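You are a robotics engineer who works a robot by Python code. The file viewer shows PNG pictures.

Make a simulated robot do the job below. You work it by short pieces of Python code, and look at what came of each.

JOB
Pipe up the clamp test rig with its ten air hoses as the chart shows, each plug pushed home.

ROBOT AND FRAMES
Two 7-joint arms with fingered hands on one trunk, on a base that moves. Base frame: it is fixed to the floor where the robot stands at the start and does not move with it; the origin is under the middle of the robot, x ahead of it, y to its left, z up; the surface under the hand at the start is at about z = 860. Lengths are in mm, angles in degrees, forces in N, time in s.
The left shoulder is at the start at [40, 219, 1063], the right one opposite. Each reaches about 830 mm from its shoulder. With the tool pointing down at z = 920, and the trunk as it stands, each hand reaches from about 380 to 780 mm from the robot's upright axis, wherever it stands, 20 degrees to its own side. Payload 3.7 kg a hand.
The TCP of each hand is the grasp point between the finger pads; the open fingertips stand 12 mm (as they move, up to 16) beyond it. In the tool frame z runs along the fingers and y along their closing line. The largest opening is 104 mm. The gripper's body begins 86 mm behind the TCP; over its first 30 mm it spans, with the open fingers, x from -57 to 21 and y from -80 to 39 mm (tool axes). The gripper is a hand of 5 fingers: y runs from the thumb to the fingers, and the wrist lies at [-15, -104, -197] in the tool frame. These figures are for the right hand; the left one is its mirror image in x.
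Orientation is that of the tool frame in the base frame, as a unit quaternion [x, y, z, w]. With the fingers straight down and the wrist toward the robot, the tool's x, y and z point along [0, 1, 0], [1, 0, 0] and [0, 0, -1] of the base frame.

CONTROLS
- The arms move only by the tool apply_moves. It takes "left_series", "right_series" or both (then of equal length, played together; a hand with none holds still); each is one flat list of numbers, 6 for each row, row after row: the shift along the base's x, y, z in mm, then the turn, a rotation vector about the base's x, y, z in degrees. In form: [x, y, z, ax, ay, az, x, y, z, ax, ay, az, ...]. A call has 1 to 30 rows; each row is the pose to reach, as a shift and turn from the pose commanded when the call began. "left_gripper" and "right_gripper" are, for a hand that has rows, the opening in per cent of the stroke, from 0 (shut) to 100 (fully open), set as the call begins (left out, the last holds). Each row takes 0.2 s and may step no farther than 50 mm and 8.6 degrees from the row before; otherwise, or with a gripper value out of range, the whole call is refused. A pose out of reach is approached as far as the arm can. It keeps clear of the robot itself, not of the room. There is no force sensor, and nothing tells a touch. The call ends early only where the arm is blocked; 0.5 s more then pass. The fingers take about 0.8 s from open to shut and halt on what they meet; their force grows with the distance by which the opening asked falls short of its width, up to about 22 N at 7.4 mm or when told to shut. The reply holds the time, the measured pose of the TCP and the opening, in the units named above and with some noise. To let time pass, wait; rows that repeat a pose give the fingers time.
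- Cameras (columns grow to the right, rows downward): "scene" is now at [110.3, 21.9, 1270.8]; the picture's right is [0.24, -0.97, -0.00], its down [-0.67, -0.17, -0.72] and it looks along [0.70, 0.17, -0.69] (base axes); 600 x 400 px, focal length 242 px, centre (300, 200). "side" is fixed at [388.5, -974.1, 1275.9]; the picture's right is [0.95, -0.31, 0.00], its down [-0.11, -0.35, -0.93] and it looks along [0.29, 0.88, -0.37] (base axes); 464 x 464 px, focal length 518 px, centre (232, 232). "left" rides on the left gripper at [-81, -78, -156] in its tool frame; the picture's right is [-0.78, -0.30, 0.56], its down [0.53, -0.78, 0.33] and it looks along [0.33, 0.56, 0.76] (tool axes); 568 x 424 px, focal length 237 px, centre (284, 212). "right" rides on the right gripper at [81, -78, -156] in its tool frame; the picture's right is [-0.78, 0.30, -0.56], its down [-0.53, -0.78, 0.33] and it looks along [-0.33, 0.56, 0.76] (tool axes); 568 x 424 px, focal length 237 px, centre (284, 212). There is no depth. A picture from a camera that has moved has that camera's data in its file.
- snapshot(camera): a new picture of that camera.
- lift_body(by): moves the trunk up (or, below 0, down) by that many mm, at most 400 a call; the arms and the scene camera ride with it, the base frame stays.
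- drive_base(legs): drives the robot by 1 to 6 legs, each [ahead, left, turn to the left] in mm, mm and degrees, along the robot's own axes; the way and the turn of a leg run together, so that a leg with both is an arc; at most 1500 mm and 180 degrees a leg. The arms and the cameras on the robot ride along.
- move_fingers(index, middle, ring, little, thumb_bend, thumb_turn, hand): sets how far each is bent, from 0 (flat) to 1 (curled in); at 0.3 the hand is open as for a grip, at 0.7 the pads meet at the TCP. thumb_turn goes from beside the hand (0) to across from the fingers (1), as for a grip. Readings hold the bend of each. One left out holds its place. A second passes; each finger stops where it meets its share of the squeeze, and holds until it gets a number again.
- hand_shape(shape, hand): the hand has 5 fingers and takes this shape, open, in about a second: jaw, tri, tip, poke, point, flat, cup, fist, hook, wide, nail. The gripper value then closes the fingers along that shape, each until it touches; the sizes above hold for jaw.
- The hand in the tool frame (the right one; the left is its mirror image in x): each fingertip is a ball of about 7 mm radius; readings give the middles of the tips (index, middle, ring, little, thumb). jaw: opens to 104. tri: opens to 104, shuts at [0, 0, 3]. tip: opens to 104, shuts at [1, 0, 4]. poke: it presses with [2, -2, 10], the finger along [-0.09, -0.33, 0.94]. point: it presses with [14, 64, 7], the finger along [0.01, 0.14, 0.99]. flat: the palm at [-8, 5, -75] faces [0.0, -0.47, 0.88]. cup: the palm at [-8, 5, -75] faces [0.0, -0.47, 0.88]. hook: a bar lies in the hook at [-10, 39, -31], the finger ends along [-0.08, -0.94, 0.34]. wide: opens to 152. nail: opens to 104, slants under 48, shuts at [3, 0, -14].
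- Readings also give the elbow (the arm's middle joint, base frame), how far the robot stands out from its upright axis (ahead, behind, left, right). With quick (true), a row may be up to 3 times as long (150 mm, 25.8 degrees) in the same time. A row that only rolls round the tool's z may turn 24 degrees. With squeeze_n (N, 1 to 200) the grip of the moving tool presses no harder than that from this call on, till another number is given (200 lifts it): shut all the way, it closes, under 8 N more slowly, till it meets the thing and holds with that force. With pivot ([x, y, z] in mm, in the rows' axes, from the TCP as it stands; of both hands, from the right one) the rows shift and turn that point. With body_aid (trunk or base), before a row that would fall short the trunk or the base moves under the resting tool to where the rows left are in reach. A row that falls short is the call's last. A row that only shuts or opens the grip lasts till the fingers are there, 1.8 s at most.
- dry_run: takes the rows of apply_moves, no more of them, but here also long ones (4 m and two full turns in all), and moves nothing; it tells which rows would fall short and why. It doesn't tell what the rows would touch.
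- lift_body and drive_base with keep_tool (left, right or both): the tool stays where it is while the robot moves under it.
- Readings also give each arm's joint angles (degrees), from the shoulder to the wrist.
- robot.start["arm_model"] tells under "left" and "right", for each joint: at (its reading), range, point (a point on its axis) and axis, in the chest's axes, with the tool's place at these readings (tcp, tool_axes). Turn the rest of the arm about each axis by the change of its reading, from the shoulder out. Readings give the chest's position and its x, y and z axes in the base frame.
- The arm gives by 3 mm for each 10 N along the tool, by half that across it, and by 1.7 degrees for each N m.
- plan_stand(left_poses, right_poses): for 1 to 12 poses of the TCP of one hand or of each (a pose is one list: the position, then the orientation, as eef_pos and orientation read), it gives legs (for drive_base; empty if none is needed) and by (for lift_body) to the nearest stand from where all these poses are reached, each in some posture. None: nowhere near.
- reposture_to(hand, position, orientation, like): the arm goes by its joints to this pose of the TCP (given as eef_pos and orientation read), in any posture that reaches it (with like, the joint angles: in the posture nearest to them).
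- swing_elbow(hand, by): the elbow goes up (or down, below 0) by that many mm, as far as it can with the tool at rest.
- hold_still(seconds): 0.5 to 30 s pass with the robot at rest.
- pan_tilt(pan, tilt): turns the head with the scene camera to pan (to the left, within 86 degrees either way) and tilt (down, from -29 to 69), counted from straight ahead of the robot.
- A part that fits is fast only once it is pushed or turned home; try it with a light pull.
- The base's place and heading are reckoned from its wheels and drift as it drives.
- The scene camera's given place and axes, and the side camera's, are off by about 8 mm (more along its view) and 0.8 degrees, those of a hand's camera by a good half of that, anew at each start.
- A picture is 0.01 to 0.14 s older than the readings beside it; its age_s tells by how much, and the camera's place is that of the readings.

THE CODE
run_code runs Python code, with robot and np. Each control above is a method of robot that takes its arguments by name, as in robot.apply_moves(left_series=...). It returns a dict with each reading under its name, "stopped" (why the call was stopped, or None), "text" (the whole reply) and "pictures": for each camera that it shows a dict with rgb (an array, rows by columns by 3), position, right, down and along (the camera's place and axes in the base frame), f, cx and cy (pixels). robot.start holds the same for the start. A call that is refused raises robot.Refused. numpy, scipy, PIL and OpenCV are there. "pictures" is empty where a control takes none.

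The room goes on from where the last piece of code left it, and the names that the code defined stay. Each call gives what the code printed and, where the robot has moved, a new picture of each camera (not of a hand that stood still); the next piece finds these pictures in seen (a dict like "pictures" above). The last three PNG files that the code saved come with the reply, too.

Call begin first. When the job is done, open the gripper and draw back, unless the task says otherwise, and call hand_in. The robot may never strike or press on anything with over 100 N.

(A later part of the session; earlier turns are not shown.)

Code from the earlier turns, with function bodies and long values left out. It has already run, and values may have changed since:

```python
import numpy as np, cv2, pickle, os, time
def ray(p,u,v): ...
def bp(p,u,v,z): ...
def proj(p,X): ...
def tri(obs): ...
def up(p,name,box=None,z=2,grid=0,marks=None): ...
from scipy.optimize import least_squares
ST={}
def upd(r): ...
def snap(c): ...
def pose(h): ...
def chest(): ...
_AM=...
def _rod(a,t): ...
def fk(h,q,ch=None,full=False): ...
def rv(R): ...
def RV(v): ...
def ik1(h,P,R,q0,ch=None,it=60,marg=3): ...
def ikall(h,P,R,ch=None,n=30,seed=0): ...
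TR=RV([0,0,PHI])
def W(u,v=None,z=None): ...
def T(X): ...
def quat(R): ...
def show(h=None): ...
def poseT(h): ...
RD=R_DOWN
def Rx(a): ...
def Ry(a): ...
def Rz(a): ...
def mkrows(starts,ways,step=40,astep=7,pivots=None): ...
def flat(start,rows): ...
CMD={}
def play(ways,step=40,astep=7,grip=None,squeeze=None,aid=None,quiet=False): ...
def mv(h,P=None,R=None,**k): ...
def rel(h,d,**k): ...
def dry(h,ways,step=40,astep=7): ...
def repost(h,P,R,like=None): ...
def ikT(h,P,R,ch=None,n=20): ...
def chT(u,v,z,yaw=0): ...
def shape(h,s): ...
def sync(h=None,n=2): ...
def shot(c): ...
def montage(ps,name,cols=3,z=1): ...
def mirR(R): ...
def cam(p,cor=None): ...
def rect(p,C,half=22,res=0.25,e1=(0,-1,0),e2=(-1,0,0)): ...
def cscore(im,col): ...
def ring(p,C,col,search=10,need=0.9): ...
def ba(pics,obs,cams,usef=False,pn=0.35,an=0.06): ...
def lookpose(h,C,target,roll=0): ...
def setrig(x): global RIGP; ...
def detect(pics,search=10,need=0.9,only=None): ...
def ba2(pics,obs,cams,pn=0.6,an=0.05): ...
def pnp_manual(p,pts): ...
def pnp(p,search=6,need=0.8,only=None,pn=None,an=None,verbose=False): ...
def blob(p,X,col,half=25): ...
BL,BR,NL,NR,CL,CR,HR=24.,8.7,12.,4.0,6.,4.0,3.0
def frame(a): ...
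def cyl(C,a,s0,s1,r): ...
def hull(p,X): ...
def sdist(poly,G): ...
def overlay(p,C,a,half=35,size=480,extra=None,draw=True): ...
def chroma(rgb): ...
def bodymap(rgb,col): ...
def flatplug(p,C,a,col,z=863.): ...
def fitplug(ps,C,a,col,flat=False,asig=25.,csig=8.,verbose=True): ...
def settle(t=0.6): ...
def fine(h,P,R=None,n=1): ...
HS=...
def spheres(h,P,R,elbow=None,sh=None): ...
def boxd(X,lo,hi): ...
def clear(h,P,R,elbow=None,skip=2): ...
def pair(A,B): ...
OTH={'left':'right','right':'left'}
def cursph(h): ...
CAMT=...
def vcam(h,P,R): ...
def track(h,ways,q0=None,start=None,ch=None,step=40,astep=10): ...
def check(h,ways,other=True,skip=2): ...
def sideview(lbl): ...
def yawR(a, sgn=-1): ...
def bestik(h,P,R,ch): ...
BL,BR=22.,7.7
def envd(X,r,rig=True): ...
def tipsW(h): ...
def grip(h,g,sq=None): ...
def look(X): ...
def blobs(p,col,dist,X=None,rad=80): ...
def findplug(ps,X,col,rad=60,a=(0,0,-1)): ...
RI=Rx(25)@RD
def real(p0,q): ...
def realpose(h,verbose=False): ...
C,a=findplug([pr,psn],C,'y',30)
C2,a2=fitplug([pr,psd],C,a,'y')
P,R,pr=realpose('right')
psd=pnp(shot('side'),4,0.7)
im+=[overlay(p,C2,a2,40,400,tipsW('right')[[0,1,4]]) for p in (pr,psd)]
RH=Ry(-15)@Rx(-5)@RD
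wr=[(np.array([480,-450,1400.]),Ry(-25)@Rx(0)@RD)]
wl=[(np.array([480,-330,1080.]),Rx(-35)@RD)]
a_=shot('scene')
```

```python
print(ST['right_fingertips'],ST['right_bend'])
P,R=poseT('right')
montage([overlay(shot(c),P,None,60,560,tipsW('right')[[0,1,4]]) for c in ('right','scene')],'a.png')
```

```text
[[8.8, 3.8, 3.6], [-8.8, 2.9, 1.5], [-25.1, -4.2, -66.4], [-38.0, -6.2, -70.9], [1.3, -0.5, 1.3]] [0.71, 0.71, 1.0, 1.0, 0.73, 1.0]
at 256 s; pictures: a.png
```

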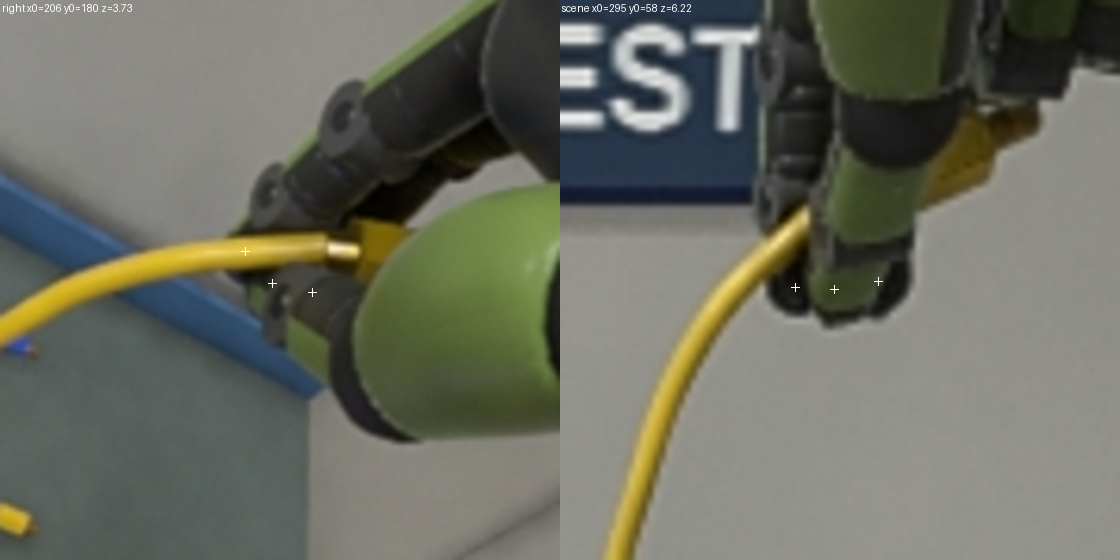

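```python
lib12=r'''
def skel(h):
    P,R=poseT(h);t=np.array(ST[h+'_fingertips']);sh=ST[h+'_shape'];S=[]
    def seg(pts,rs):
        for i in range(len(pts)-1):
            n=int(np.linalg.norm(pts[i+1]-pts[i])/4)+1
            for k in range(n+1): S.append(np.r_[pts[i]+(pts[i+1]-pts[i])*k/n,rs[i]+(rs[i+1]-rs[i])*k/n])
    sg=1 if h=='right' else -1
    nail=sh=='nail' and t[0][2]<-5
    for i in range(4):
        if t[i][2]>-30:
            if nail: seg([t[i],t[i]+[0,20,-4],t[i]+[0,37,-26],np.array([t[i][0],31,-82])],[7.3,8,9,11])
            else: seg([t[i],t[i]+[0,10.5,-12.3],np.array([t[i][0],t[i][1]*0.5+27,-35]),np.array([t[i][0],31,-82])],[7.3,8,9,11])
        else:
            dz=(0,0,-3,-12)[i];seg([t[i],np.array([t[i][0],3,-31+dz]),np.array([t[i][0],28,-31+dz]),np.array([t[i][0],28,-82])],[7,7.5,8,10])
    if nail: seg([t[4],t[4]+[0,-24,-6],np.array([0,-42,-55.]),np.array([0,-38,-75.])],[7.3,9,11,19])
    else: seg([t[4],t[4]+[0,-14,-18.5],np.array([0,t[4][1]*0.6-24,-50]),np.array([0,t[4][1]*0.4-27,-72])],[7.3,9.5,10,18])
    S=np.array(S);S=np.vstack([S,HS[11:]*[sg,1,1,1]])
    S[:,:3]=P+S[:,:3]@R.T
    return S
def shot(c):
    p=snap(c)
    p['base']=tuple(ST['robot x, y, heading']); p['head']=ST['head pan, tilt']
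    if c in('left','right'): p['pose']=poseT(c)
    o=[]
    for h in('left','right'):
        s_=skel(h)
        if h==c: s_=s_[:-5]
        else:
            X,r=cursph(h);s_=np.vstack([s_,np.c_[X[19:],r[19:]*0.9]])
        o.append(s_)
    p['occ']=np.vstack(o)
    return p
def occluded(p,G,C,marg=1.0):
    if 'occ' not in p: return np.zeros(len(G),bool)
    S=p['occ'];d=S[:,:3]-p['position'];dist=np.linalg.norm(d,axis=1)
    m=(dist<np.linalg.norm(C-p['position'])+4)&(dist>S[:,3]+5)&(d@p['along']>0)
    if not m.any(): return np.zeros(len(G),bool)
    r=p['along']+np.outer((G[:,0]-p['cx'])/p['f'],p['right'])+np.outer((G[:,1]-p['cy'])/p['f'],p['down']);r/=np.linalg.norm(r,axis=1)[:,None]
    t=r@d[m].T
    return ((dist[m]**2-t**2)<(S[m,3]+marg)**2).any(1)
NR=3.6
def fitplug(ps,C,a,col,flat=False,asig=25.,csig=8.,verbose=True,shifts=None):
    ps=[cam(p) for p in ps];C=np.asarray(C,float);a,e,f=frame(a);D=[]
    for k,p in enumerate(ps):
        uv=proj(p,C);sc_=p['f']/((C-p['position'])@p['along']);r=int(36*sc_)+2
        if sc_<0: continue
        H,W_=p['rgb'].shape[:2]
        xs=np.arange(max(0,int(uv[0])-r),min(W_,int(uv[0])+r));ys=np.arange(max(0,int(uv[1])-r),min(H,int(uv[1])+r))
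        if len(xs)<4 or len(ys)<4: continue
        G=np.stack(np.meshgrid(xs+.5,ys+.5),-1).reshape(-1,2);rgb=p['rgb'][ys[0]:ys[-1]+1,xs[0]:xs[-1]+1].reshape(-1,3)
        ok=~occluded(p,G,C)
        if ok.sum()<20: continue
        G=G[ok];rgb=rgb[ok];mx=rgb.max(1).astype(float)
        nrm=(110./(mx+25))**0.6
        D.append((p,G,bodymap(rgb,col)*nrm,bodymap(rgb,'y')*nrm,sc_))
    def un(x):
        aa=a+e*np.radians(x[3])+f*np.radians(x[4])*(not flat);c=C+x[:3]*([1,1,0] if flat else 1)
        return c,aa/np.linalg.norm(aa)
    def parts(p,G,c,aa):
        return [sdist(hull(p,cyl(c,aa,*q)),G) for q in((-BL/2,BL/2,BR),(BL/2,BL/2+NL,NR),(-BL/2-CL,-BL/2,CR),(-BL/2-CL-14,-BL/2-CL,HR+1))]
    x=np.zeros(5)
    for it,soft in enumerate((1.5,0.7,0.45)):
        c,aa=un(x);sel=[]
        for p,G,B,Y,sc_ in D:
            sb,sn,scl,sh=parts(p,G,c,aa);band=(5,3,2.5)[it]*sc_+1.5
            m=(np.minimum(sb,sn)<band)
            if m.sum()<10: continue
            ins=(sb<-1.5*sc_)
            hi=max(np.percentile(B[ins],45),25) if ins.sum()>3 else 50
            out=m&(np.minimum(np.minimum(sb,sn),np.minimum(scl,sh))>1.0)
            lo=np.median(B[out]) if out.sum()>3 else 0;lo=min(lo,0.3*hi)
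            Bn=np.clip((B[m]-lo)/max(hi-lo,10),0,1);Bn=np.clip((Bn-0.5)*1.3+0.5,0,1)
            insn=(sn<-0.8*sc_)&(sb>1.0);hn=np.percentile(Y[insn],50) if insn.sum()>2 else 40
            ln=np.median(Y[out]) if out.sum()>3 else 0;ln=min(ln,0.3*hn)
            Yn=np.clip((Y[m]-ln)/max(hn-ln,20),0,1)
            wb=(np.minimum(scl[m],sh[m])>0.8)|((sb[m]<-0.8)&(col=='y'))
            if col in 'yr': wb&=(sn[m]>0.8)|((sb[m]<-0.8)&(col=='y'))
            elif (p['position']-c)@aa>0: wb&=(sn[m]>0.8)
            wn=(sn[m]<band)&(sb[m]>1.0)
            sel.append((p,G[m],Bn,Yn,wb,wn,sc_))
        def fun(x):
            c,aa=un(x);res=[np.zeros(0)]
            for p,G,Bn,Yn,wb,wn,sc_ in sel:
                sb=sdist(hull(p,cyl(c,aa,-BL/2,BL/2,BR)),G);sn=sdist(hull(p,cyl(c,aa,BL/2,BL/2+NL,NR)),G)
                sg=lambda s_:1/(1+np.exp(np.clip(s_/soft,-30,30)))
                res.append((sg(sb)-Bn)[wb]);res.append((sg(sn)-Yn)[wn])
            return np.r_[np.concatenate(res)/0.25,x[:3]/csig,x[3:]/asig]
        s_=least_squares(fun,x,x_scale=[1,1,1,3,3],max_nfev=25,loss='soft_l1',f_scale=1.5);x=s_.x
    c,aa=un(x)
    if verbose: print('plug',c,np.round(aa,3).tolist(),'rms',np.round(np.sqrt((s_.fun**2).mean())*0.25,3))
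    return c,aa
def views(cs=('left','right','scene','side')):
    o={}
    for c in cs:
        p=shot(c);q=pnp(p,4 if c in('left','right') else 8,0.8 if c in('left','right') else 0.7)
        if c in('left','right'): q['real']=real(p,q)
        o[c]=q
    return o
'''
open('lib12.py','w').write(lib12); exec(lib12)
mv('left',[480,-270,1040.],Rx(-25)@RD); settle()
V=views(('left','scene','side'))
C,a=findplug([V['left'],V['side'],V['scene']],[460,-420,1010],'y',50)
C,a=fitplug(list(V.values()),C,a,'y')
montage([overlay(p,C,a,40,400) for p in V.values()],'a.png',3)
```

```text
left pose error [-0.4 -3.3 -0.8] [-0.1  0.1 -0.1]
blob [ 461.8 -386.9 1019.2] err 8.2 ['left', 'side', 'scene']
plug [ 457.5 -385.7 1011.1] [-0.339, 0.518, -0.785] rms 0.305
plug [ 457.3 -385.3 1011.3] [-0.362, 0.557, -0.747] rms 0.286
at 263 s; pictures: scene, left, side, a.png
```

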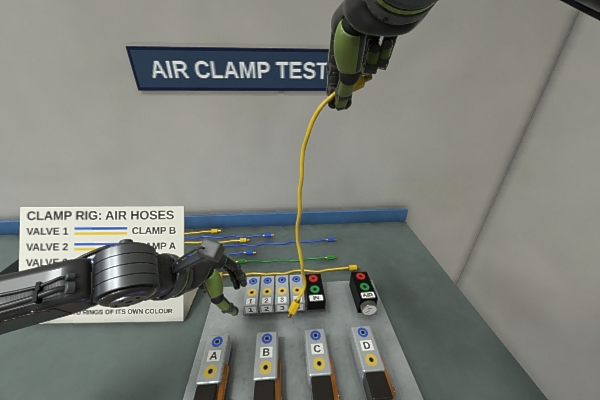

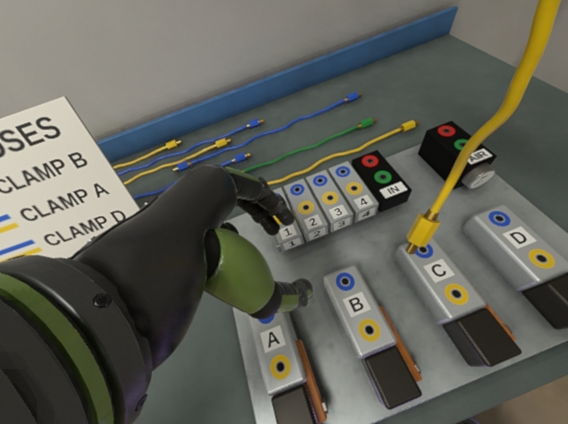

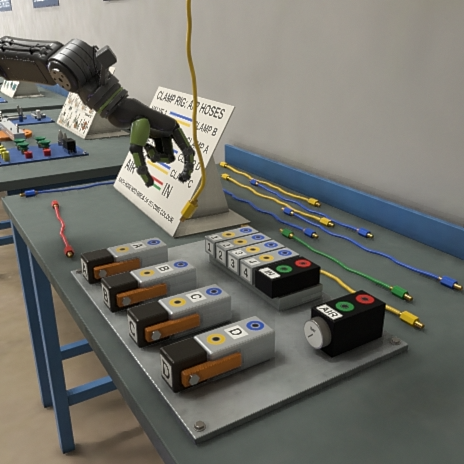

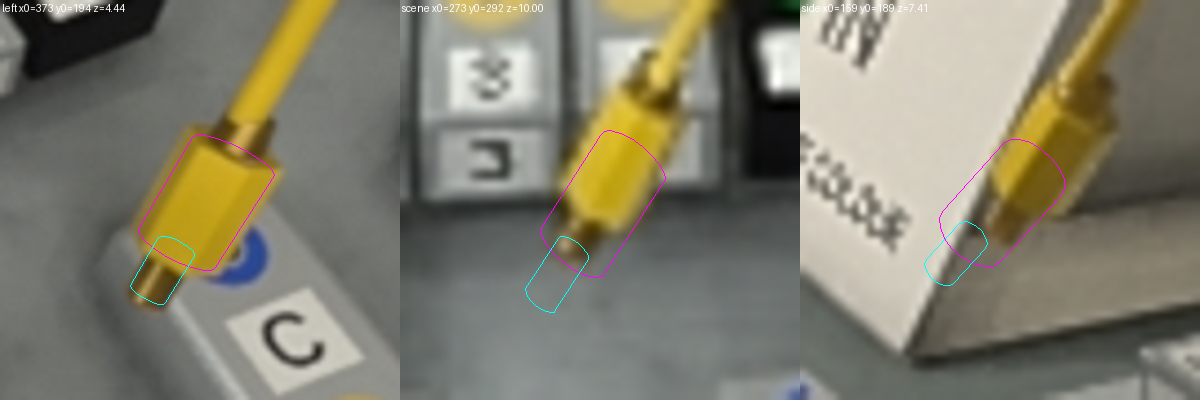

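```python
for i in range(12):
    p=shot('side'); q=shot('left'); print(ST['clock'],np.round(blobs(p,'y',800,C,50)[:1],1).tolist(),np.round(blobs(q,'y',200,C,50)[:1],1).tolist()); settle(0.5)
print({c:(V[c]['nring'],V[c]['dx']) for c in V})
```

```text
261.1 [[192.9, 208.5, 530.1]] [[417.5, 228.2, 510.9]]
267.7 [[192.1, 208.0, 519.2]] [[415.8, 228.3, 511.3]]
268.8 [[192.2, 208.6, 492.8]] [[414.5, 226.5, 506.7]]
269.9 [[192.4, 208.5, 492.8]] [[414.2, 224.8, 503.4]]
270.9 [[191.6, 208.0, 455.5]] [[415.9, 223.8, 503.6]]
272.0 [[189.6, 208.3, 471.9]] [[416.2, 224.5, 503.3]]
273.1 [[189.1, 207.8, 438.6]] [[416.4, 225.8, 502.6]]
274.2 [[187.7, 207.5, 453.6]] [[416.1, 227.5, 509.8]]
275.3 [[187.0, 207.2, 446.2]] [[415.1, 229.3, 512.4]]
276.2 [[187.2, 207.2, 442.3]] [[413.9, 230.9, 516.7]]
276.8 [[190.0, 207.7, 461.3]] [[415.2, 226.8, 506.7]]
277.4 [[188.1, 207.4, 447.5]] [[414.2, 229.7, 509.2]]
{'left': (15, array([ 1.5, -0.3, -0.4, -0. ,  0.2, -0. ])), 'scene': (19, array([-0.1, -0.3,  0.3, -0. ,  0. , -0. ])), 'side': (19, array([ 0.2,  0. , -0.1,  0. , -0. ,  0. ]))}
at 278 s; pictures: scene, side
```

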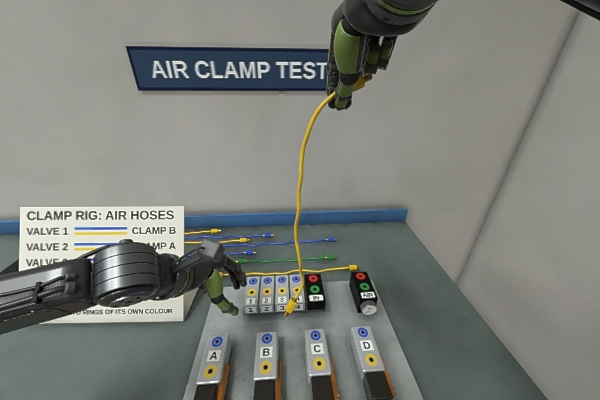

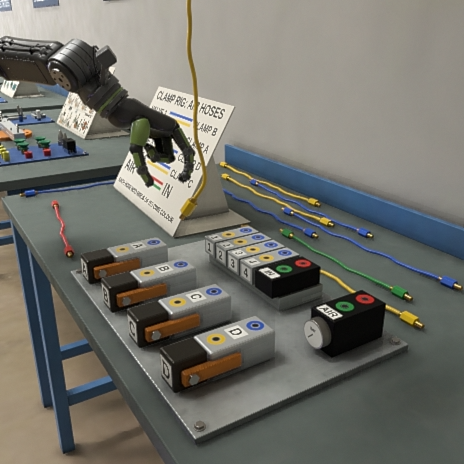

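```python
lib13=r'''
def views(cs=('left','right','scene','side')):
    raw={c:shot(c) for c in cs};o={}
    for c,p in raw.items():
        q=pnp(p,4 if c in('left','right') else 8,0.8 if c in('left','right') else 0.7)
        if c in('left','right'): q['real']=real(p,q)
        o[c]=q
    return o
def axisT(h,th):
    return np.array([(-1 if h=='right' else 1)*np.sin(np.radians(th)),0,np.cos(np.radians(th))])
def align(a,b):
    a=a/np.linalg.norm(a);b=np.asarray(b,float)/np.linalg.norm(b);c=np.cross(a,b);s_=np.linalg.norm(c)
    return np.eye(3) if s_<1e-9 else RV(c/s_*np.degrees(np.arctan2(s_,a@b)))
DOWN=np.array([0,0,-1.])
def Rins(h,th,yaw): return Rz(yaw)@Rx(th if h=='right' else -th)@RD
def Rgrasp(h,th,yaw,a): return align(DOWN,a)@Rins(h,th,yaw)
G=np.array([0,1,3.5])
'''
open('lib13.py','w').write(lib13); exec(lib13)
settle(5)
V=views(('left','scene','side'))
C,a=findplug([V['left'],V['side'],V['scene']],C,'y',40,a)
C,a=fitplug(list(V.values()),C,a,'y')
montage([overlay(p,C,a,40,300) for p in V.values()],'a.png',3)
for yaw in (0,-20,20,40):
    R=Rgrasp('left',18,yaw,a); P=C-2*a-R@G; print(yaw,R[:,2],R[:,0]); check('left',[(P+R@[35,0,-15],R),(P,R)])
```

```text
blob [ 463.4 -381.4 1023.2] err 0.9 ['left', 'side', 'scene']
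plug [ 463.2 -381.1 1023.4] [-0.288, 0.484, -0.827] rms 0.098
plug [ 463.2 -381.1 1023.4] [-0.288, 0.484, -0.827] rms 0.098
0 [-0.3  0.2 -0.9] [-0.   1.   0.2]
left ikerr 0.0 env (122.2, 'valves', 2) other (77.3, (16, 1)) q [100.8   8.5 -98.6  89.5  79.3 -91.4  79.6] elb [ 351.  -130.8 1277.2]
-20 [-0.4  0.2 -0.9] [0.3 1.  0.1]
left ikerr 0.0 env (118.6, 'valves', 2) other (85.2, (16, 1)) q [100.1  12.  -97.8  85.6  88.4 -82.9  56.4] elb [ 349.3 -111.2 1273.2]
20 [-0.2  0.2 -1. ] [-0.3  0.9  0.3]
left ikerr 0.0 env (127.6, 'valves', 2) other (87.5, (16, 1)) q [ 100.1    2.5  -99.5   88.5   73.8 -103.    99.2] elb [ 352.8 -164.  1272.9]
40 [-0.1  0.3 -1. ] [-0.6  0.7  0.3]
left ikerr 0.0 env (133.2, 'clamps', 5) other (113.1, (16, 1)) q [ 101.7   -5.6 -105.1   82.5   76.  -111.   116.7] elb [ 347.7 -208.1 1279. ]
at 283 s; pictures: scene, side, a.png
```

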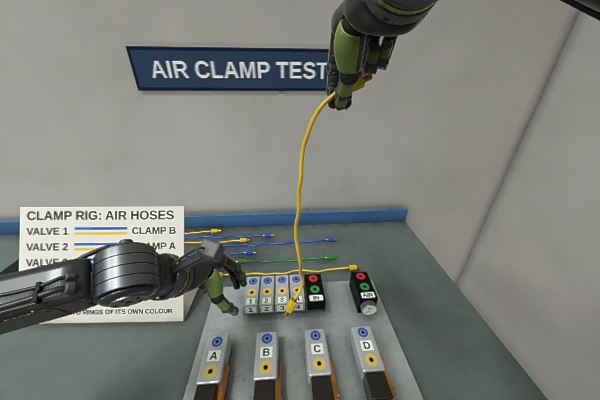

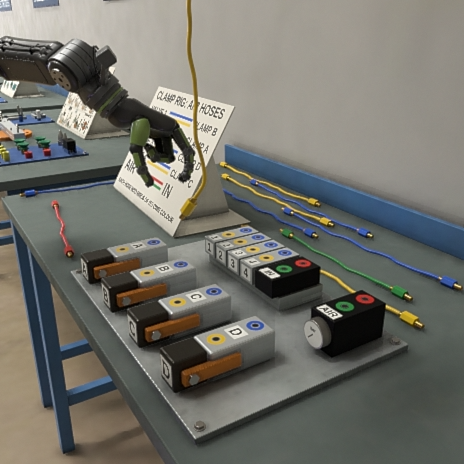

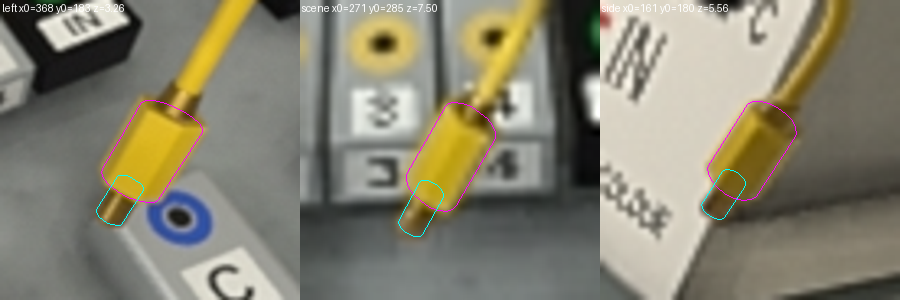

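```python
Rr=Rz(65)@Ry(-25)@RD
w=[(np.array([480,-450,1420.]),Rz(30)@Ry(-25)@RD),(np.array([500,-430,1440.]),Rr)]
check('right',w); play({'right':w},step=10,astep=3); 
mv('left',[480,-280,1080.],Rins('left',35,-30)); settle(4)
V=views(('left','scene','side'))
C,a=findplug([V['left'],V['side'],V['scene']],[450,-400,1062],'y',60)
C,a=fitplug(list(V.values()),C,a,'y')
montage([overlay(p,C,a,40,300) for p in V.values()],'a.png',3)
for yaw in (-20,-40,-60):
    R=Rgrasp('left',15,yaw,a); P=C-2*a-R@G; print(yaw,R[:,2],R.T@[0,0,1]); check('left',[(P+R@[35,0,-15],R),(P,R)])
```

```text
right ikerr 70.4 env (339.5, 'clamps', 23) other (220.4, (1, 17)) q [ 105.3   33.2  -48.3   77.7  -78.3   76.6 -171. ] elb [ 299.3 -757.1 1305.6]
right pose error [-7.9 -7.4 -6. ] [ -0.1   0.3 -12.8]
blob [ 430.5 -418.5 1054.5] err 2.9 ['left', 'side', 'scene']
plug [ 429.8 -418.9 1053.9] [-0.586, 0.007, -0.81] rms 0.189
plug [ 429.9 -418.9 1053.9] [-0.586, 0.007, -0.81] rms 0.192
-20 [-0.6 -0.2 -0.7] [-0.4 -0.6 -0.7]
left ikerr 0.0 env (144.0, 'clamps', 2) other (131.8, (17, 1)) q [ 96.7  21.  -94.2  86.4 109.5 -69.1  55.1] elb [ 339.6  -64.6 1259.8]
-40 [-0.7 -0.2 -0.7] [-0.6 -0.5 -0.7]
left ikerr 0.0 env (124.9, 'valves', 10) other (140.2, (17, 1)) q [ 90.6  21.3 -89.6  79.6 118.6 -69.5  29. ] elb [ 341.   -62.9 1228.9]
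-60 [-0.7 -0.1 -0.7] [-0.7 -0.3 -0.7]
left ikerr 0.0 env (112.7, 'valves', 10) other (158.0, (17, 1)) q [ 85.1  17.7 -84.9  68.6 127.6 -76.5   3.6] elb [ 345.5  -81.9 1201.2]
at 293 s; pictures: scene, right, left, side, a.png
```

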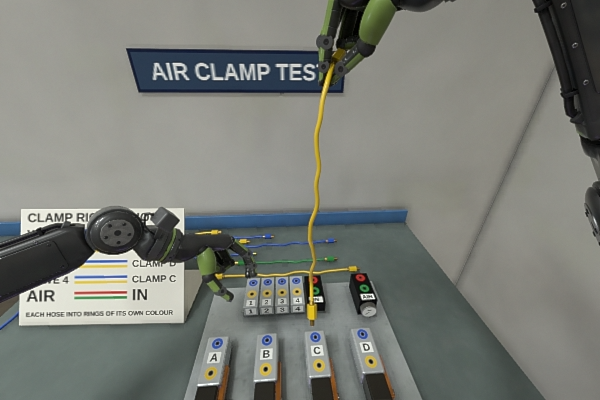

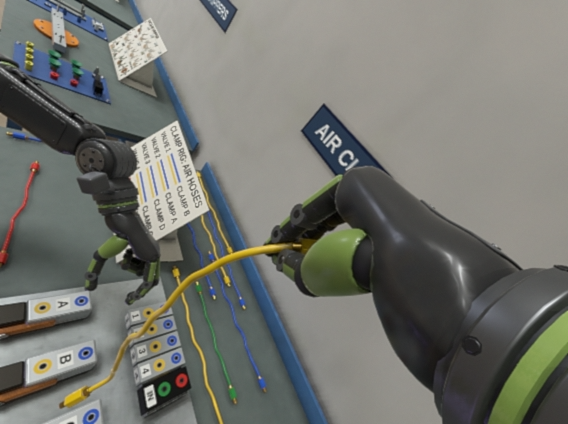

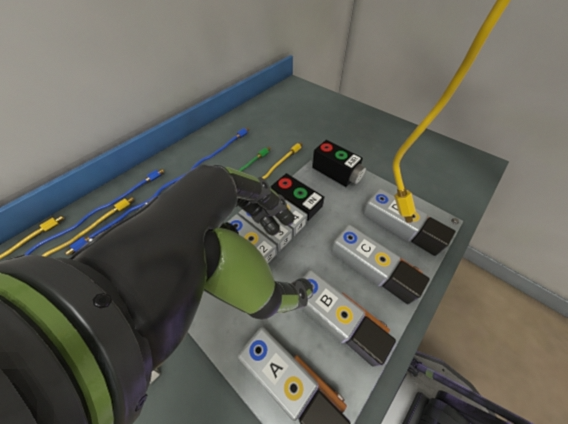

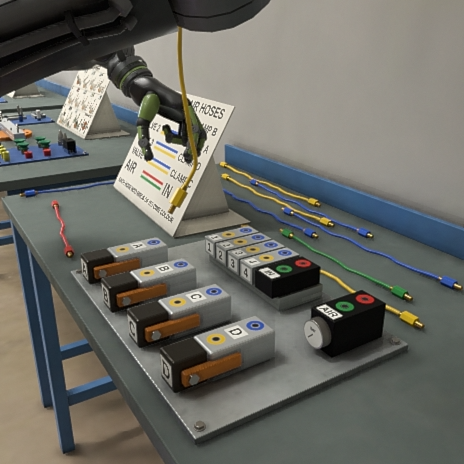

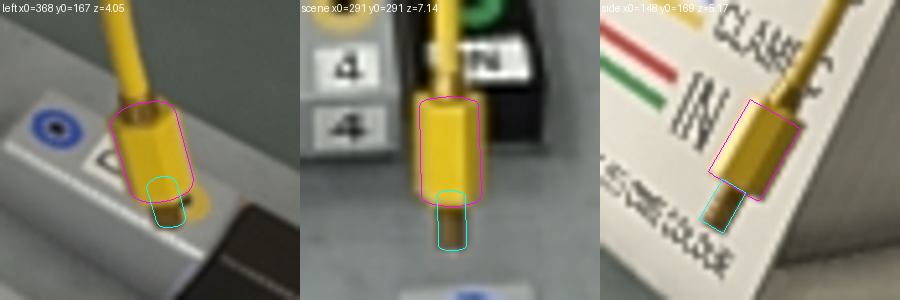

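```python
sync()
Rg=Rgrasp('left',15,-40,a); Pt=C-1*a-Rg@G
mv('left',Pt+Rg@[40,0,-10],Rg,step=20); settle(2)
V=views(('left','scene','side')); C,a=fitplug(list(V.values()),C,a,'y')
Rg=Rgrasp('left',15,-40,a); Pt=C-1*a-Rg@G; e=CMD['left'][0]-V['left']['real'][0]; print('e',e)
mv('left',Pt+e*0.7,Rg,step=10,quiet=True); settle(1)
def inhand(h,C,a,col,cs=('left','right','scene','side'),**k):
    V=views(cs); C,a=fitplug(list(V.values()),C,a,col,verbose=False,**k); P,R=V[h]['real']
    c=R.T@(C-P); at=R.T@a
    print(h,'in tool',c,'th %.1f ph %.1f'%(np.degrees(np.arctan2(at[0]*(1 if h=='left' else -1),at[2])),np.degrees(np.arcsin(at[1]))),'open',ST[h+'_opening'],'tips',[ST[h+'_fingertips'][i] for i in (0,1,4)])
    return C,a,V
C,a,V=inhand('left',C,a,'y',('left','scene','side'))
ims=[overlay(p,C,a,35,330) for p in V.values()]
grip('left',0,6); settle(1)
C,a,V=inhand('left',C,a,'y',('left','scene','side'))
ims+=[overlay(p,C,a,35,330) for p in V.values()]
montage(ims,'a.png',3)
```

```text
plug [ 429.  -413.7 1056.3] [-0.611, 0.055, -0.79] rms 0.211
e [ 1.1  0.1 -1.3]
left in tool [-0.6  0.3  5.9] th 15.4 ph 1.1 open 47.4 tips [[-9.1, 30.0, 3.4], [8.8, 31.1, 4.6], [0.2, -31.0, 3.2]]
left in tool [-0.5 -1.8  7.9] th 14.3 ph -4.8 open 9.4 tips [[-8.9, 9.4, 3.9], [9.0, 9.6, 4.3], [0.1, -15.1, 2.5]]
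at 306 s; pictures: scene, left, side, a.png
```

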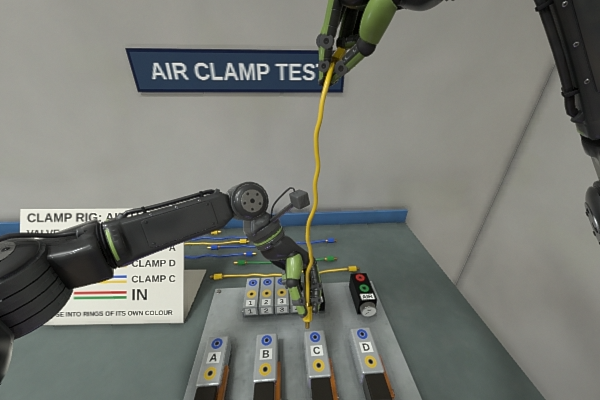

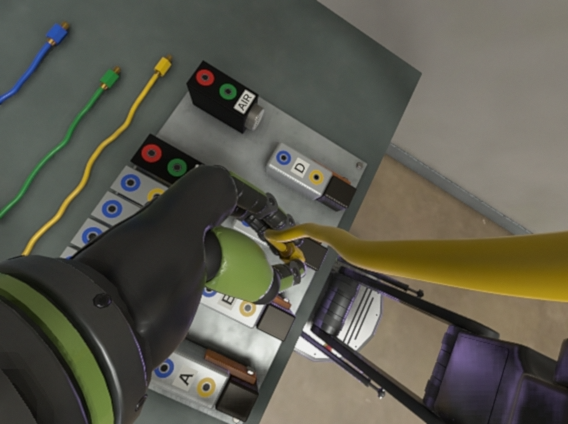

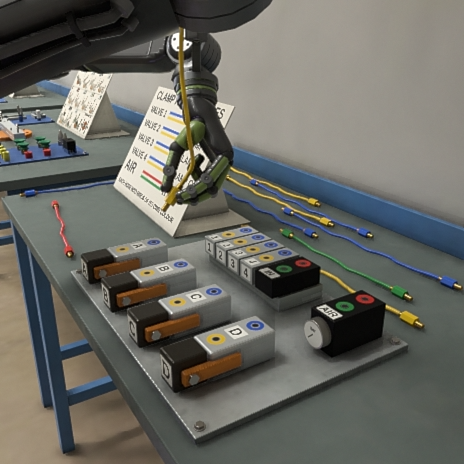

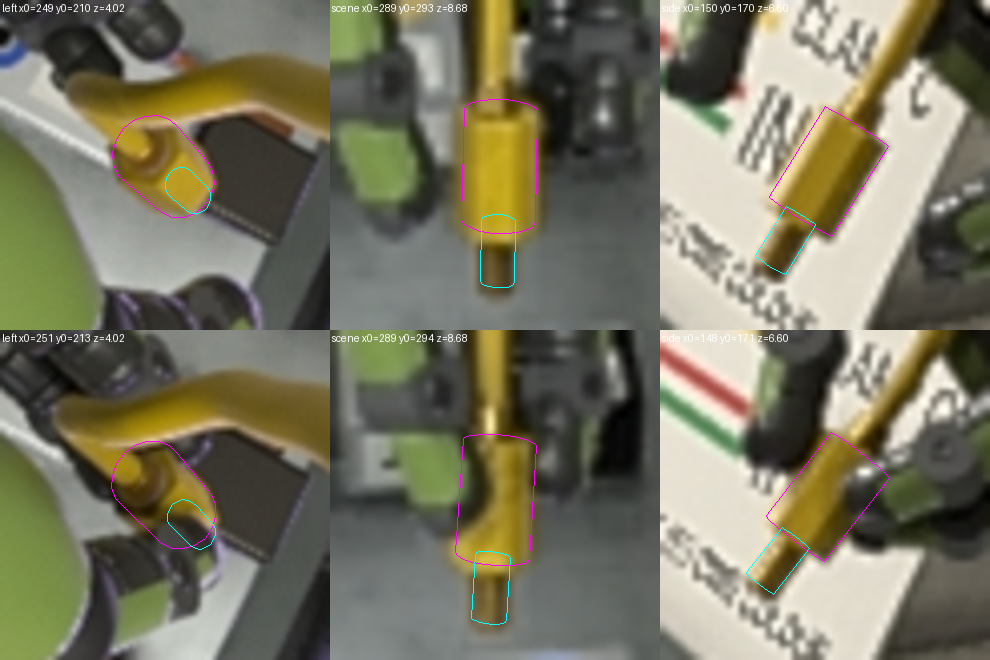

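```python
for BL,BR,NL,NR in((22,7.7,12,3.6),(24,7.7,12,3.6),(24,8.1,12,3.6),(23,8.1,12,3.6),(24,8.1,13,3.6),(24,8.1,12,4.0),(24,8.1,12,3.3),(25,8.1,12,3.6)):
    print(BL,BR,NL,NR,end=' '); fitplug(list(V.values()),C,a,'y')
BL,BR,NL,NR=24,7.9,12,3.6
IH={}
def setih(h,C,a,V): P,R=V[h]['real']; IH[h]=(R.T@(C-P),R.T@a)
def pred(h): P,R=poseT(h); return P+R@IH[h][0],R@IH[h][1]
setih('left',C,a,V)
wl=[(np.array([440,-370,1150.]),Rins('left',15,-20)),(np.array([440,-350,1220.]),Rins('left',15,0))]
wr=[(np.array([500,-520,1400.]),Rz(20)@Ry(-20)@RD),(np.array([500,-600,1200.]),Rins('right',15,0))]
check('left',wl);check('right',wr)
play({'left':wl,'right':wr},step=20); look([450,-400,1150]); settle(1)
C,a,V=inhand('left',*pred('left'),'y')
montage([overlay(p,C,a,35,330) for p in V.values()],'a.png',4)
```

```text
22 7.7 12 3.6 plug [ 425.6 -412.2 1055.3] [-0.639, 0.083, -0.764] rms 0.142
24 7.7 12 3.6 plug [ 426.  -412.4 1055.6] [-0.636, 0.095, -0.766] rms 0.14
24 8.1 12 3.6 plug [ 426.  -412.3 1055.6] [-0.623, 0.113, -0.774] rms 0.142
23 8.1 12 3.6 plug [ 425.7 -412.2 1055.6] [-0.621, 0.098, -0.778] rms 0.137
24 8.1 13 3.6 plug [ 426.2 -412.4 1056.2] [-0.618, 0.11, -0.779] rms 0.143
24 8.1 12 4.0 plug [ 426.  -412.4 1055.8] [-0.621, 0.116, -0.775] rms 0.143
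24 8.1 12 3.3 plug [ 426.  -412.3 1055.6] [-0.625, 0.112, -0.772] rms 0.144
25 8.1 12 3.6 plug [ 426.5 -412.6 1055.8] [-0.634, 0.13, -0.762] rms 0.145
left ikerr 0.0 env (166.5, 'valves', 10) other (108.5, (17, 6)) q [124.5  33.4 -93.5 113.2  87.3 -74.4  89. ] elb [ 267.7   -0.1 1380.9]
right ikerr 0.0 env (285.9, 'wallR', 23) other (129.9, (1, 17)) q [  87.3   55.8  -54.4  106.5 -101.9   88.  -128. ] elb [ 231.  -849.1 1227.3]
right pose error [-0.8  3.3 -2. ] [-0.1 -0.1  0.1]
left in tool [-3.9  5.   4.5] th -55.2 ph -6.3 open 6.7 tips [[-8.5, 8.7, 4.8], [9.0, 9.6, 4.3], [-0.9, -13.6, 3.0]]
at 316 s; pictures: scene, right, left, side, a.png
```

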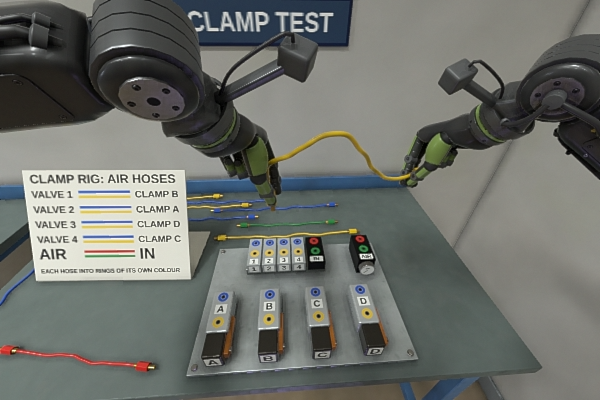

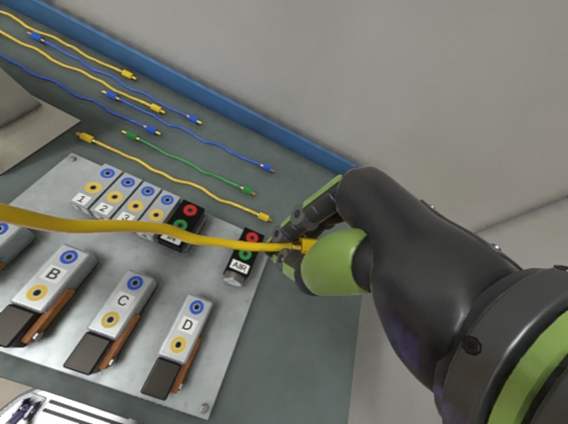

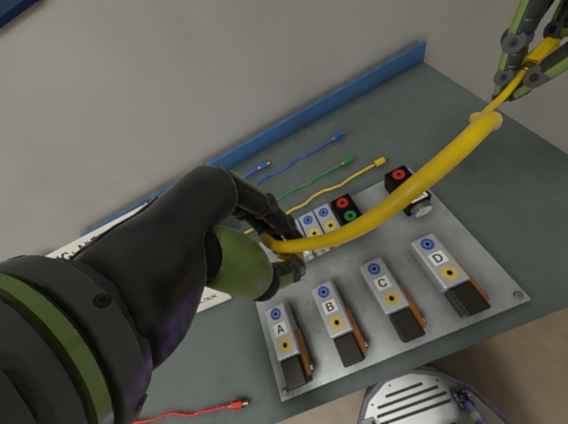

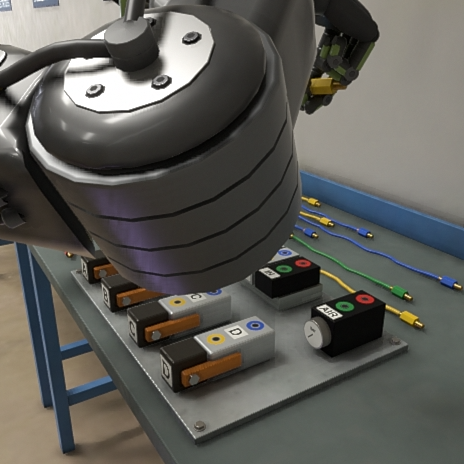

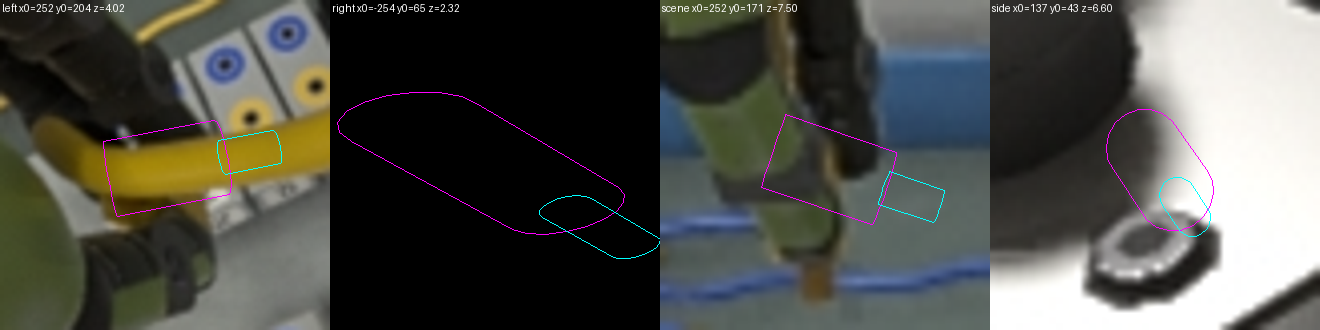

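```python
lib14=r'''
BL,BR,NL,NR=23.5,7.9,12,3.6
IH={}
def pred(h): P,R=poseT(h); return P+R@IH[h][0],R@IH[h][1]
def totool(p,P,R):
    q=dict(p);q.update(position=R.T@(p['position']-P),right=R.T@p['right'],down=R.T@p['down'],along=R.T@p['along'])
    if 'occ' in p: q['occ']=np.c_[(p['occ'][:,:3]-P)@R,p['occ'][:,3]]
    return q
def segclear(A,B,X,r):
    d=B-A;t=np.clip((X-A)@d/(d@d),0,1);return (np.linalg.norm(X-A-t[:,None]*d,axis=1)-r).min()
def okpath(h,ways,oth=None,ce=25,co=20,skip=0,verbose=False,start=None,q0=None):
    tr=track(h,ways,step=50,astep=12,start=start,q0=q0);oth=oth or cursph(OTH[h])
    if max(t[3] for t in tr)>2: return None
    e=min(clear(h,P,R,el,skip)[0] for P,R,q,_,el in tr);o=min(pair(spheres(h,P,R,el),oth)[0] for P,R,q,_,el in tr)
    cp,cR=chest();b_=1e9
    for P,R,q,_,el in tr:
        X,r=spheres(h,P,R,el);L=(X@TR.T-cp)@cR
        b_=min(b_,(boxd(L[:-2],(-120,-150,-170),(135,150,90))-r[:-2]).min(),(boxd(L,(-80,-100,90),(135,100,290))-r).min())
    q=tr[-1][2];m=_AM[h]['rng'];mg=np.minimum(q-m[:,0],m[:,1]-q).min()
    if verbose: print('env',e,'other',o,'body',round(b_),'margin',round(mg))
    if e<ce or o<co or b_<10: return None
    return dict(env=e,oth=o,mg=mg,q=q,el=tr[-1][4])
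def planview(v,X,want,dist=(130,170),leash=None,zmin=0,oth=None,top=12,wrot=0.004,avoid=None,co=20):
    """pose for hand v whose camera sees X from about the direction 'want' (unit, from X to the camera)"""
    X=np.asarray(X,float);want=np.asarray(want,float)/np.linalg.norm(want);sg=1 if v=='left' else -1
    t,Rc=CAMT[v];h=OTH[v];oth=oth or cursph(h);cand=[];P0,R0=CMD[v]
    for yaw in range(-30,106,15):
      for rx in range(-15,76,15):
        for ry in (-60,-45,-30,-15,0,15):
          R=Rz(-sg*yaw)@Rx(-sg*rx)@Ry(ry)@RD
          for px in ((0.45,-0.15),(0.75,0.1),(0.75,-0.4),(0.45,0.45),(0.1,-0.5)):
            d=R@Rc@np.array([sg*px[0],px[1],1]);d/=np.linalg.norm(d);ang=np.degrees(np.arccos(np.clip(-d@want,-1,1)))
            if ang>35: continue
            for D in dist:
              P=X-d*D-R@t
              if leash is not None and np.linalg.norm(P-leash[0])>leash[1]: continue
              cand.append((ang/20+D/150+wrot*np.linalg.norm(rv(R@R0.T))+0.002*np.linalg.norm(P-P0),P,R,X-d*D,ang,(yaw,rx,ry,px,D)))
    cand.sort(key=lambda a:a[0]);k=0
    for sc_,P,R,cpos,ang,inf in cand:
        S=spheres(v,P,R)
        if (S[0][:,2]-S[1]).min()<zmin or pair(S,oth)[0]<co+5 or clear(v,P,R,None,0)[0]<25: continue
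        if avoid is not None and (np.linalg.norm(S[0][:,None]-avoid[None,:,:3],axis=2)-S[1][:,None]-avoid[None,:,3]).min()<0: continue
        if segclear(cpos,X+(cpos-X)*25/np.linalg.norm(cpos-X),oth[0][2:],oth[1][2:])<4: continue
        k+=1;ok=okpath(v,[(P,R)],oth,co=co)
        if ok and ok['mg']>4: print('view',v,inf,'off',round(ang),'P',P,{a:np.round(b) for a,b in ok.items() if a!='q'});return P,R
        if k>top*5: break
    print('no view',len(cand),k);return None
TV={'left':[],'right':[]}
def thph(h,at): return np.degrees(np.arctan2(at[0]*(1 if h=='left' else -1),at[2])),np.degrees(np.arcsin(at[1]))
def addviews(h,V,own=False):
    P,R=V[h]['real'];C=P+R@IH[h][0];a=R@IH[h][1];use=[]
    for c,p in V.items():
        if c==h and not own: continue
        pts=np.array([C+a*s_ for s_ in (6,14,20,24)]);uv=proj(p,pts)
        if (pts[0]-p['position'])@p['along']<20 or uv.min()<8 or uv[:,0].max()>2*p['cx']-8 or uv[:,1].max()>2*p['cy']-8: continue
        if occluded(p,uv,C,0)[1:].sum()>1: continue
        TV[h].append(totool(p,P,R));use.append(c)
    return use
def fitih(h,col,name=None,ps=None,**k):
    ps=ps or TV[h];c,at=fitplug(ps,*IH[h],col,verbose=False,**k);c,at=fitplug(ps,c,at,col,verbose=False,**k);IH[h]=(c,at)
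    print(h,'in tool',c,'tip',c+at*(BL/2+NL),'th %.1f ph %.1f'%thph(h,at),'open',ST[h+'_opening'],[p['cam'] for p in ps])
    ims=[overlay(p,c,at,32,280) for p in ps]
    if name: montage(ims,name,5)
    return ims
'''
open('lib14.py','w').write(lib14); exec(lib14)
IH['left']=(np.array([0,-1.5,7.5]),axisT('left',15))
sync(); C,a=pred('left'); t0=time.time()
pv=planview('right',C+a*8,[-0.1,-1,0.25],leash=(C,300)); print(time.time()-t0)
if pv:
    mv('right',*pv,step=25); settle(); V=views(); print(addviews('left',V),{c:V[c]['nring'] for c in V}); fitih('left','y','a.png')
```

```text
view right (60, 0, -45, (0.75, -0.4), 130) off 3 P [ 572.  -374.4 1180. ] {'env': np.float64(238.0), 'oth': np.float64(61.0), 'mg': np.float64(19.0), 'el': array([ 285., -763., 1346.])}
0.7037382125854492
right pose error [ 2.  -3.1  1.6] [-0.1  0.   0.1]
['right', 'scene', 'side'] {'left': 14, 'right': 4, 'scene': 20, 'side': 19}
left in tool [-61.8 -10.3  15.8] tip [-68.3  10.5  25.2] th -34.7 ph 61.2 open 8.6 ['right', 'scene', 'side']
at 323 s; pictures: scene, right, side, a.png
```

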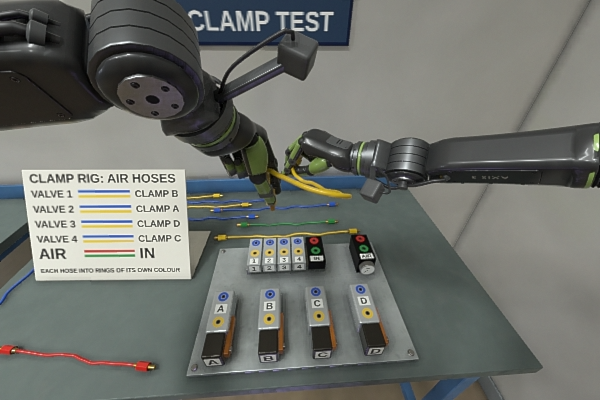

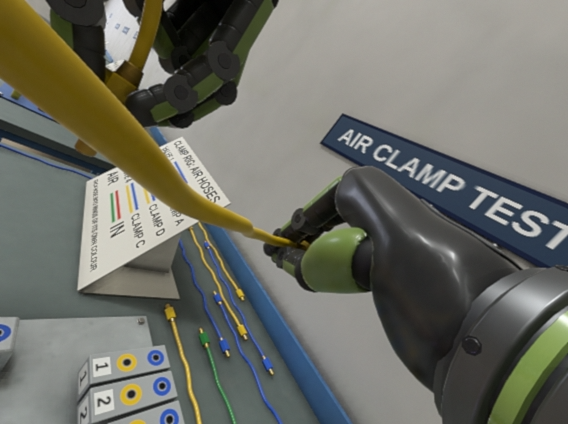

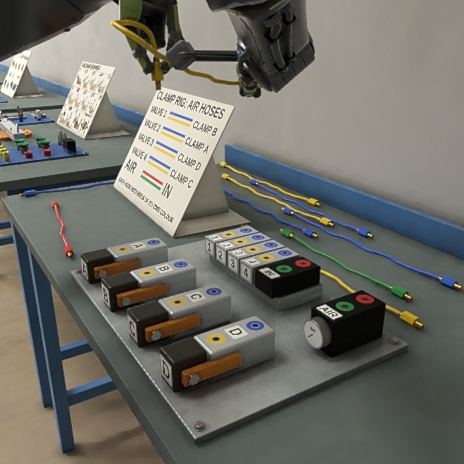

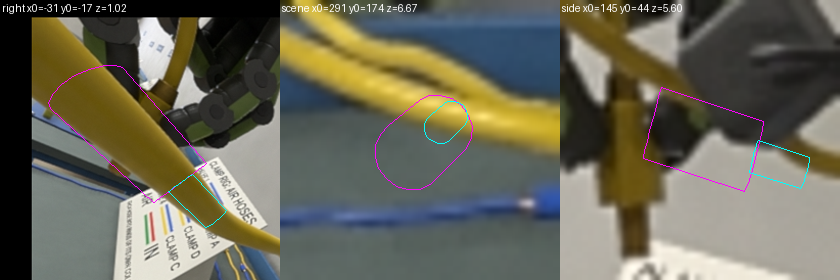

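```python
IH['left']=(np.array([0,-1.5,7.5]),axisT('left',15)); TV['left']=[]
wl=[(np.array([440,-350,1260.]),Rins('left',15,0)),(np.array([440,-350,1370.]),Ry(-10)@Rins('left',15,0))]
wr=[(np.array([500,-540,1180.]),Rins('right',30,10)),(np.array([470,-470,1100.]),Rins('right',50,0))]
print(okpath('left',wl,verbose=True) is not None,okpath('right',wr,verbose=True) is not None)
play({'left':wl,'right':wr},step=25); grip('right',45); mv('right',[470,-560,1100],Rins('right',30,0)); settle(2)
C,a=pred('left'); look(C-[0,0,150])
pv=planview('right',C+a*8,[0.6,-1,0.1],dist=(150,190),avoid=np.array([[*(C+[0,-50,-z]),50] for z in range(0,350,30)]))
V=views(); print(addviews('left',V)); fitih('left','y','a.png')
```

```text
env 344.1 other 74.4 body 107 margin 33
True False
left pose error [  -0.1   -0.1 -125.9] [-0.2  9.8  0.1]
right pose error [61.4  0.2 79.6] [-20.1 -27.8  20.6]
right pose error [61.7 90.6 79.7] [ -0.8 -23.6  24.9]
no view 838 61
['right', 'scene', 'side']
left in tool [ 1.8 -1.5  7.5] tip [ 4.9 -1.9 31.1] th 7.5 ph -1.0 open 8.6 ['right', 'scene', 'side']
at 330 s; pictures: scene, right, left, side, a.png
```

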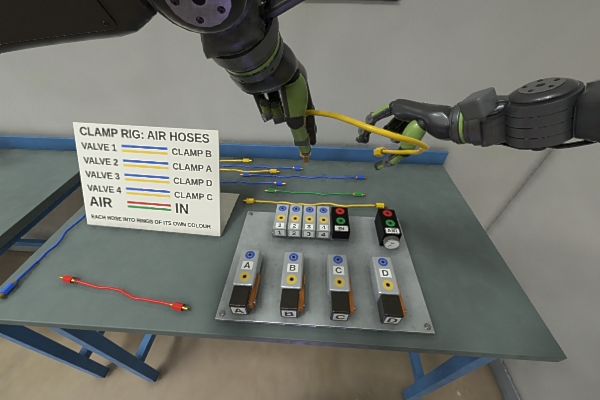

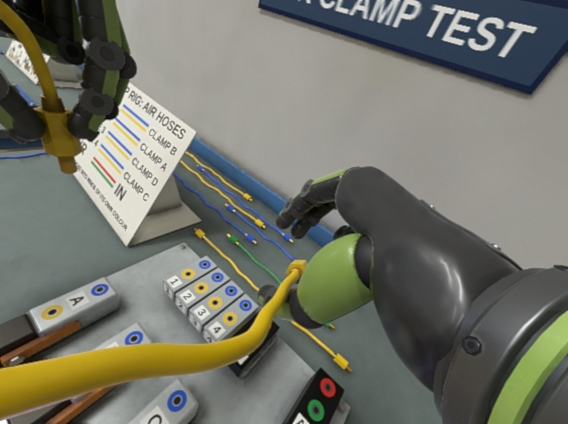

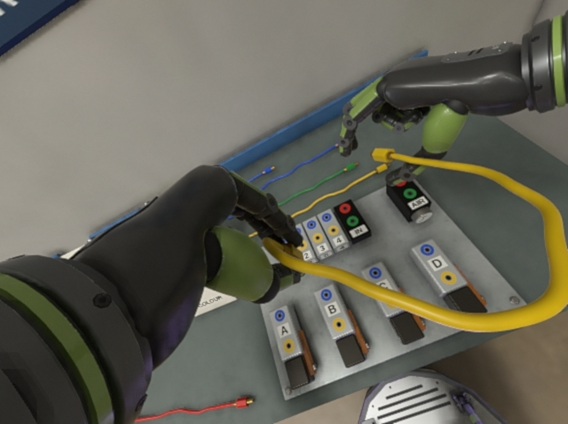

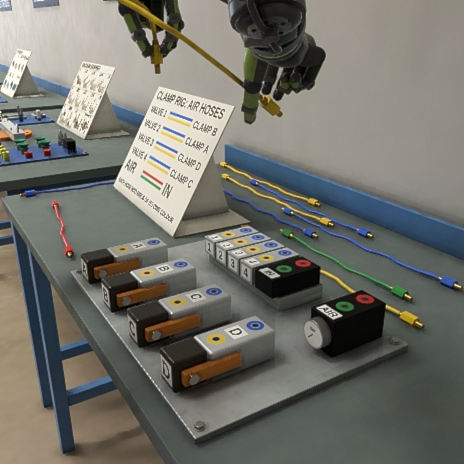

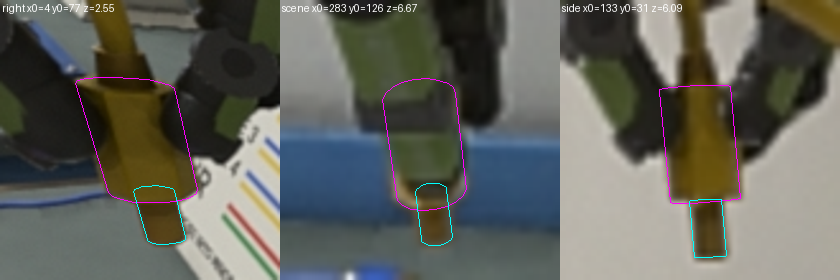

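```python
sync(); show(); print(ST['text'][-600:])
print(dry('right',[(np.array([470,-560,1100.]),Rins('right',30,0))]))
r=robot.dry_run(right_series=[0,0,10,0,0,0]); print({k:v for k,v in r.items() if k!='text'})
```

```text
left T [ 439.9 -350.2 1243.9] z [0.0, -0.26, -0.97] y [1.0, 0.0, 0.0] open 8.6 q [126.6, 33.4, -91.8, 111.3, 90.0, -76.4, 87.1] elb [ 263.1   -3.8 1389.3]
right T [ 531.7 -469.4 1179.7] z [0.13, 0.52, -0.85] y [0.83, 0.41, 0.38] open 47.2 q [142.0, 39.0, -147.1, 107.4, -159.7, -6.5, -54.8] elb [ 205.9 -791.  1414.7]
102]
right_opening: 47.2
right_shape: tri
right_bend: [0.52, 0.52, 0.95, 0.96, 0.51, 1.0]
right_fingertips: [[8.7, 30.3, 4.4], [-8.7, 30.7, 3.8], [-24.2, -6.7, -55.1], [-36.5, -8.5, -61.4], [-0.8, -31.7, 2.9]]
right_joint angles: [142.0, 39.0, -147.1, 107.4, -159.7, -6.5, -54.8]
right_elbow: [384.9, -721.1, 1414.7]
trunk travel left (down, up): [-463.0, 9.0]
robot x, y, heading: [87.0, -369.0, 13.5]
stands out: [592.0, 295.0, 437.0, 490.0]
chest position: [89.4, -368.2, 1225.7]
chest axes: [[0.9726, 0.2326, -0.0025], [-0.2326, 0.9726, 0.0004], [0.0025, 0.0002, 1.0]]
head pan, tilt: [4.1, 42.6]
right hand would fall short: row 1, 2 (row 1: joint 3, 5 at its end (1 is at the shoulder); short by 65.0 mm and 17.0 degrees; another posture of the arm reaches the last pose; with body_aid the robot looks for a place from which the rows are in reach)
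right fingertips at the last pose, as now bent (base frame): [[616.0, -418.0, 1102.0], [620.0, -433.0, 1093.0], [593.0, -484.0, 1136.0], [594.0, -497.0, 1135.0], [557.0, -441.0, 1098.0]]
{'stopped': None, 'every row is in reach': '', 'right fingertips at the last pose, as now bent (base frame)': [[643.0, -306.0, 1203.0], [656.0, -317.0, 1196.0], [640.0, -380.0, 1225.0], [647.0, -392.0, 1225.0], [605.0, -349.0, 1176.0]], 'pictures': {}}
at 331 s; pictures: scene, side
```

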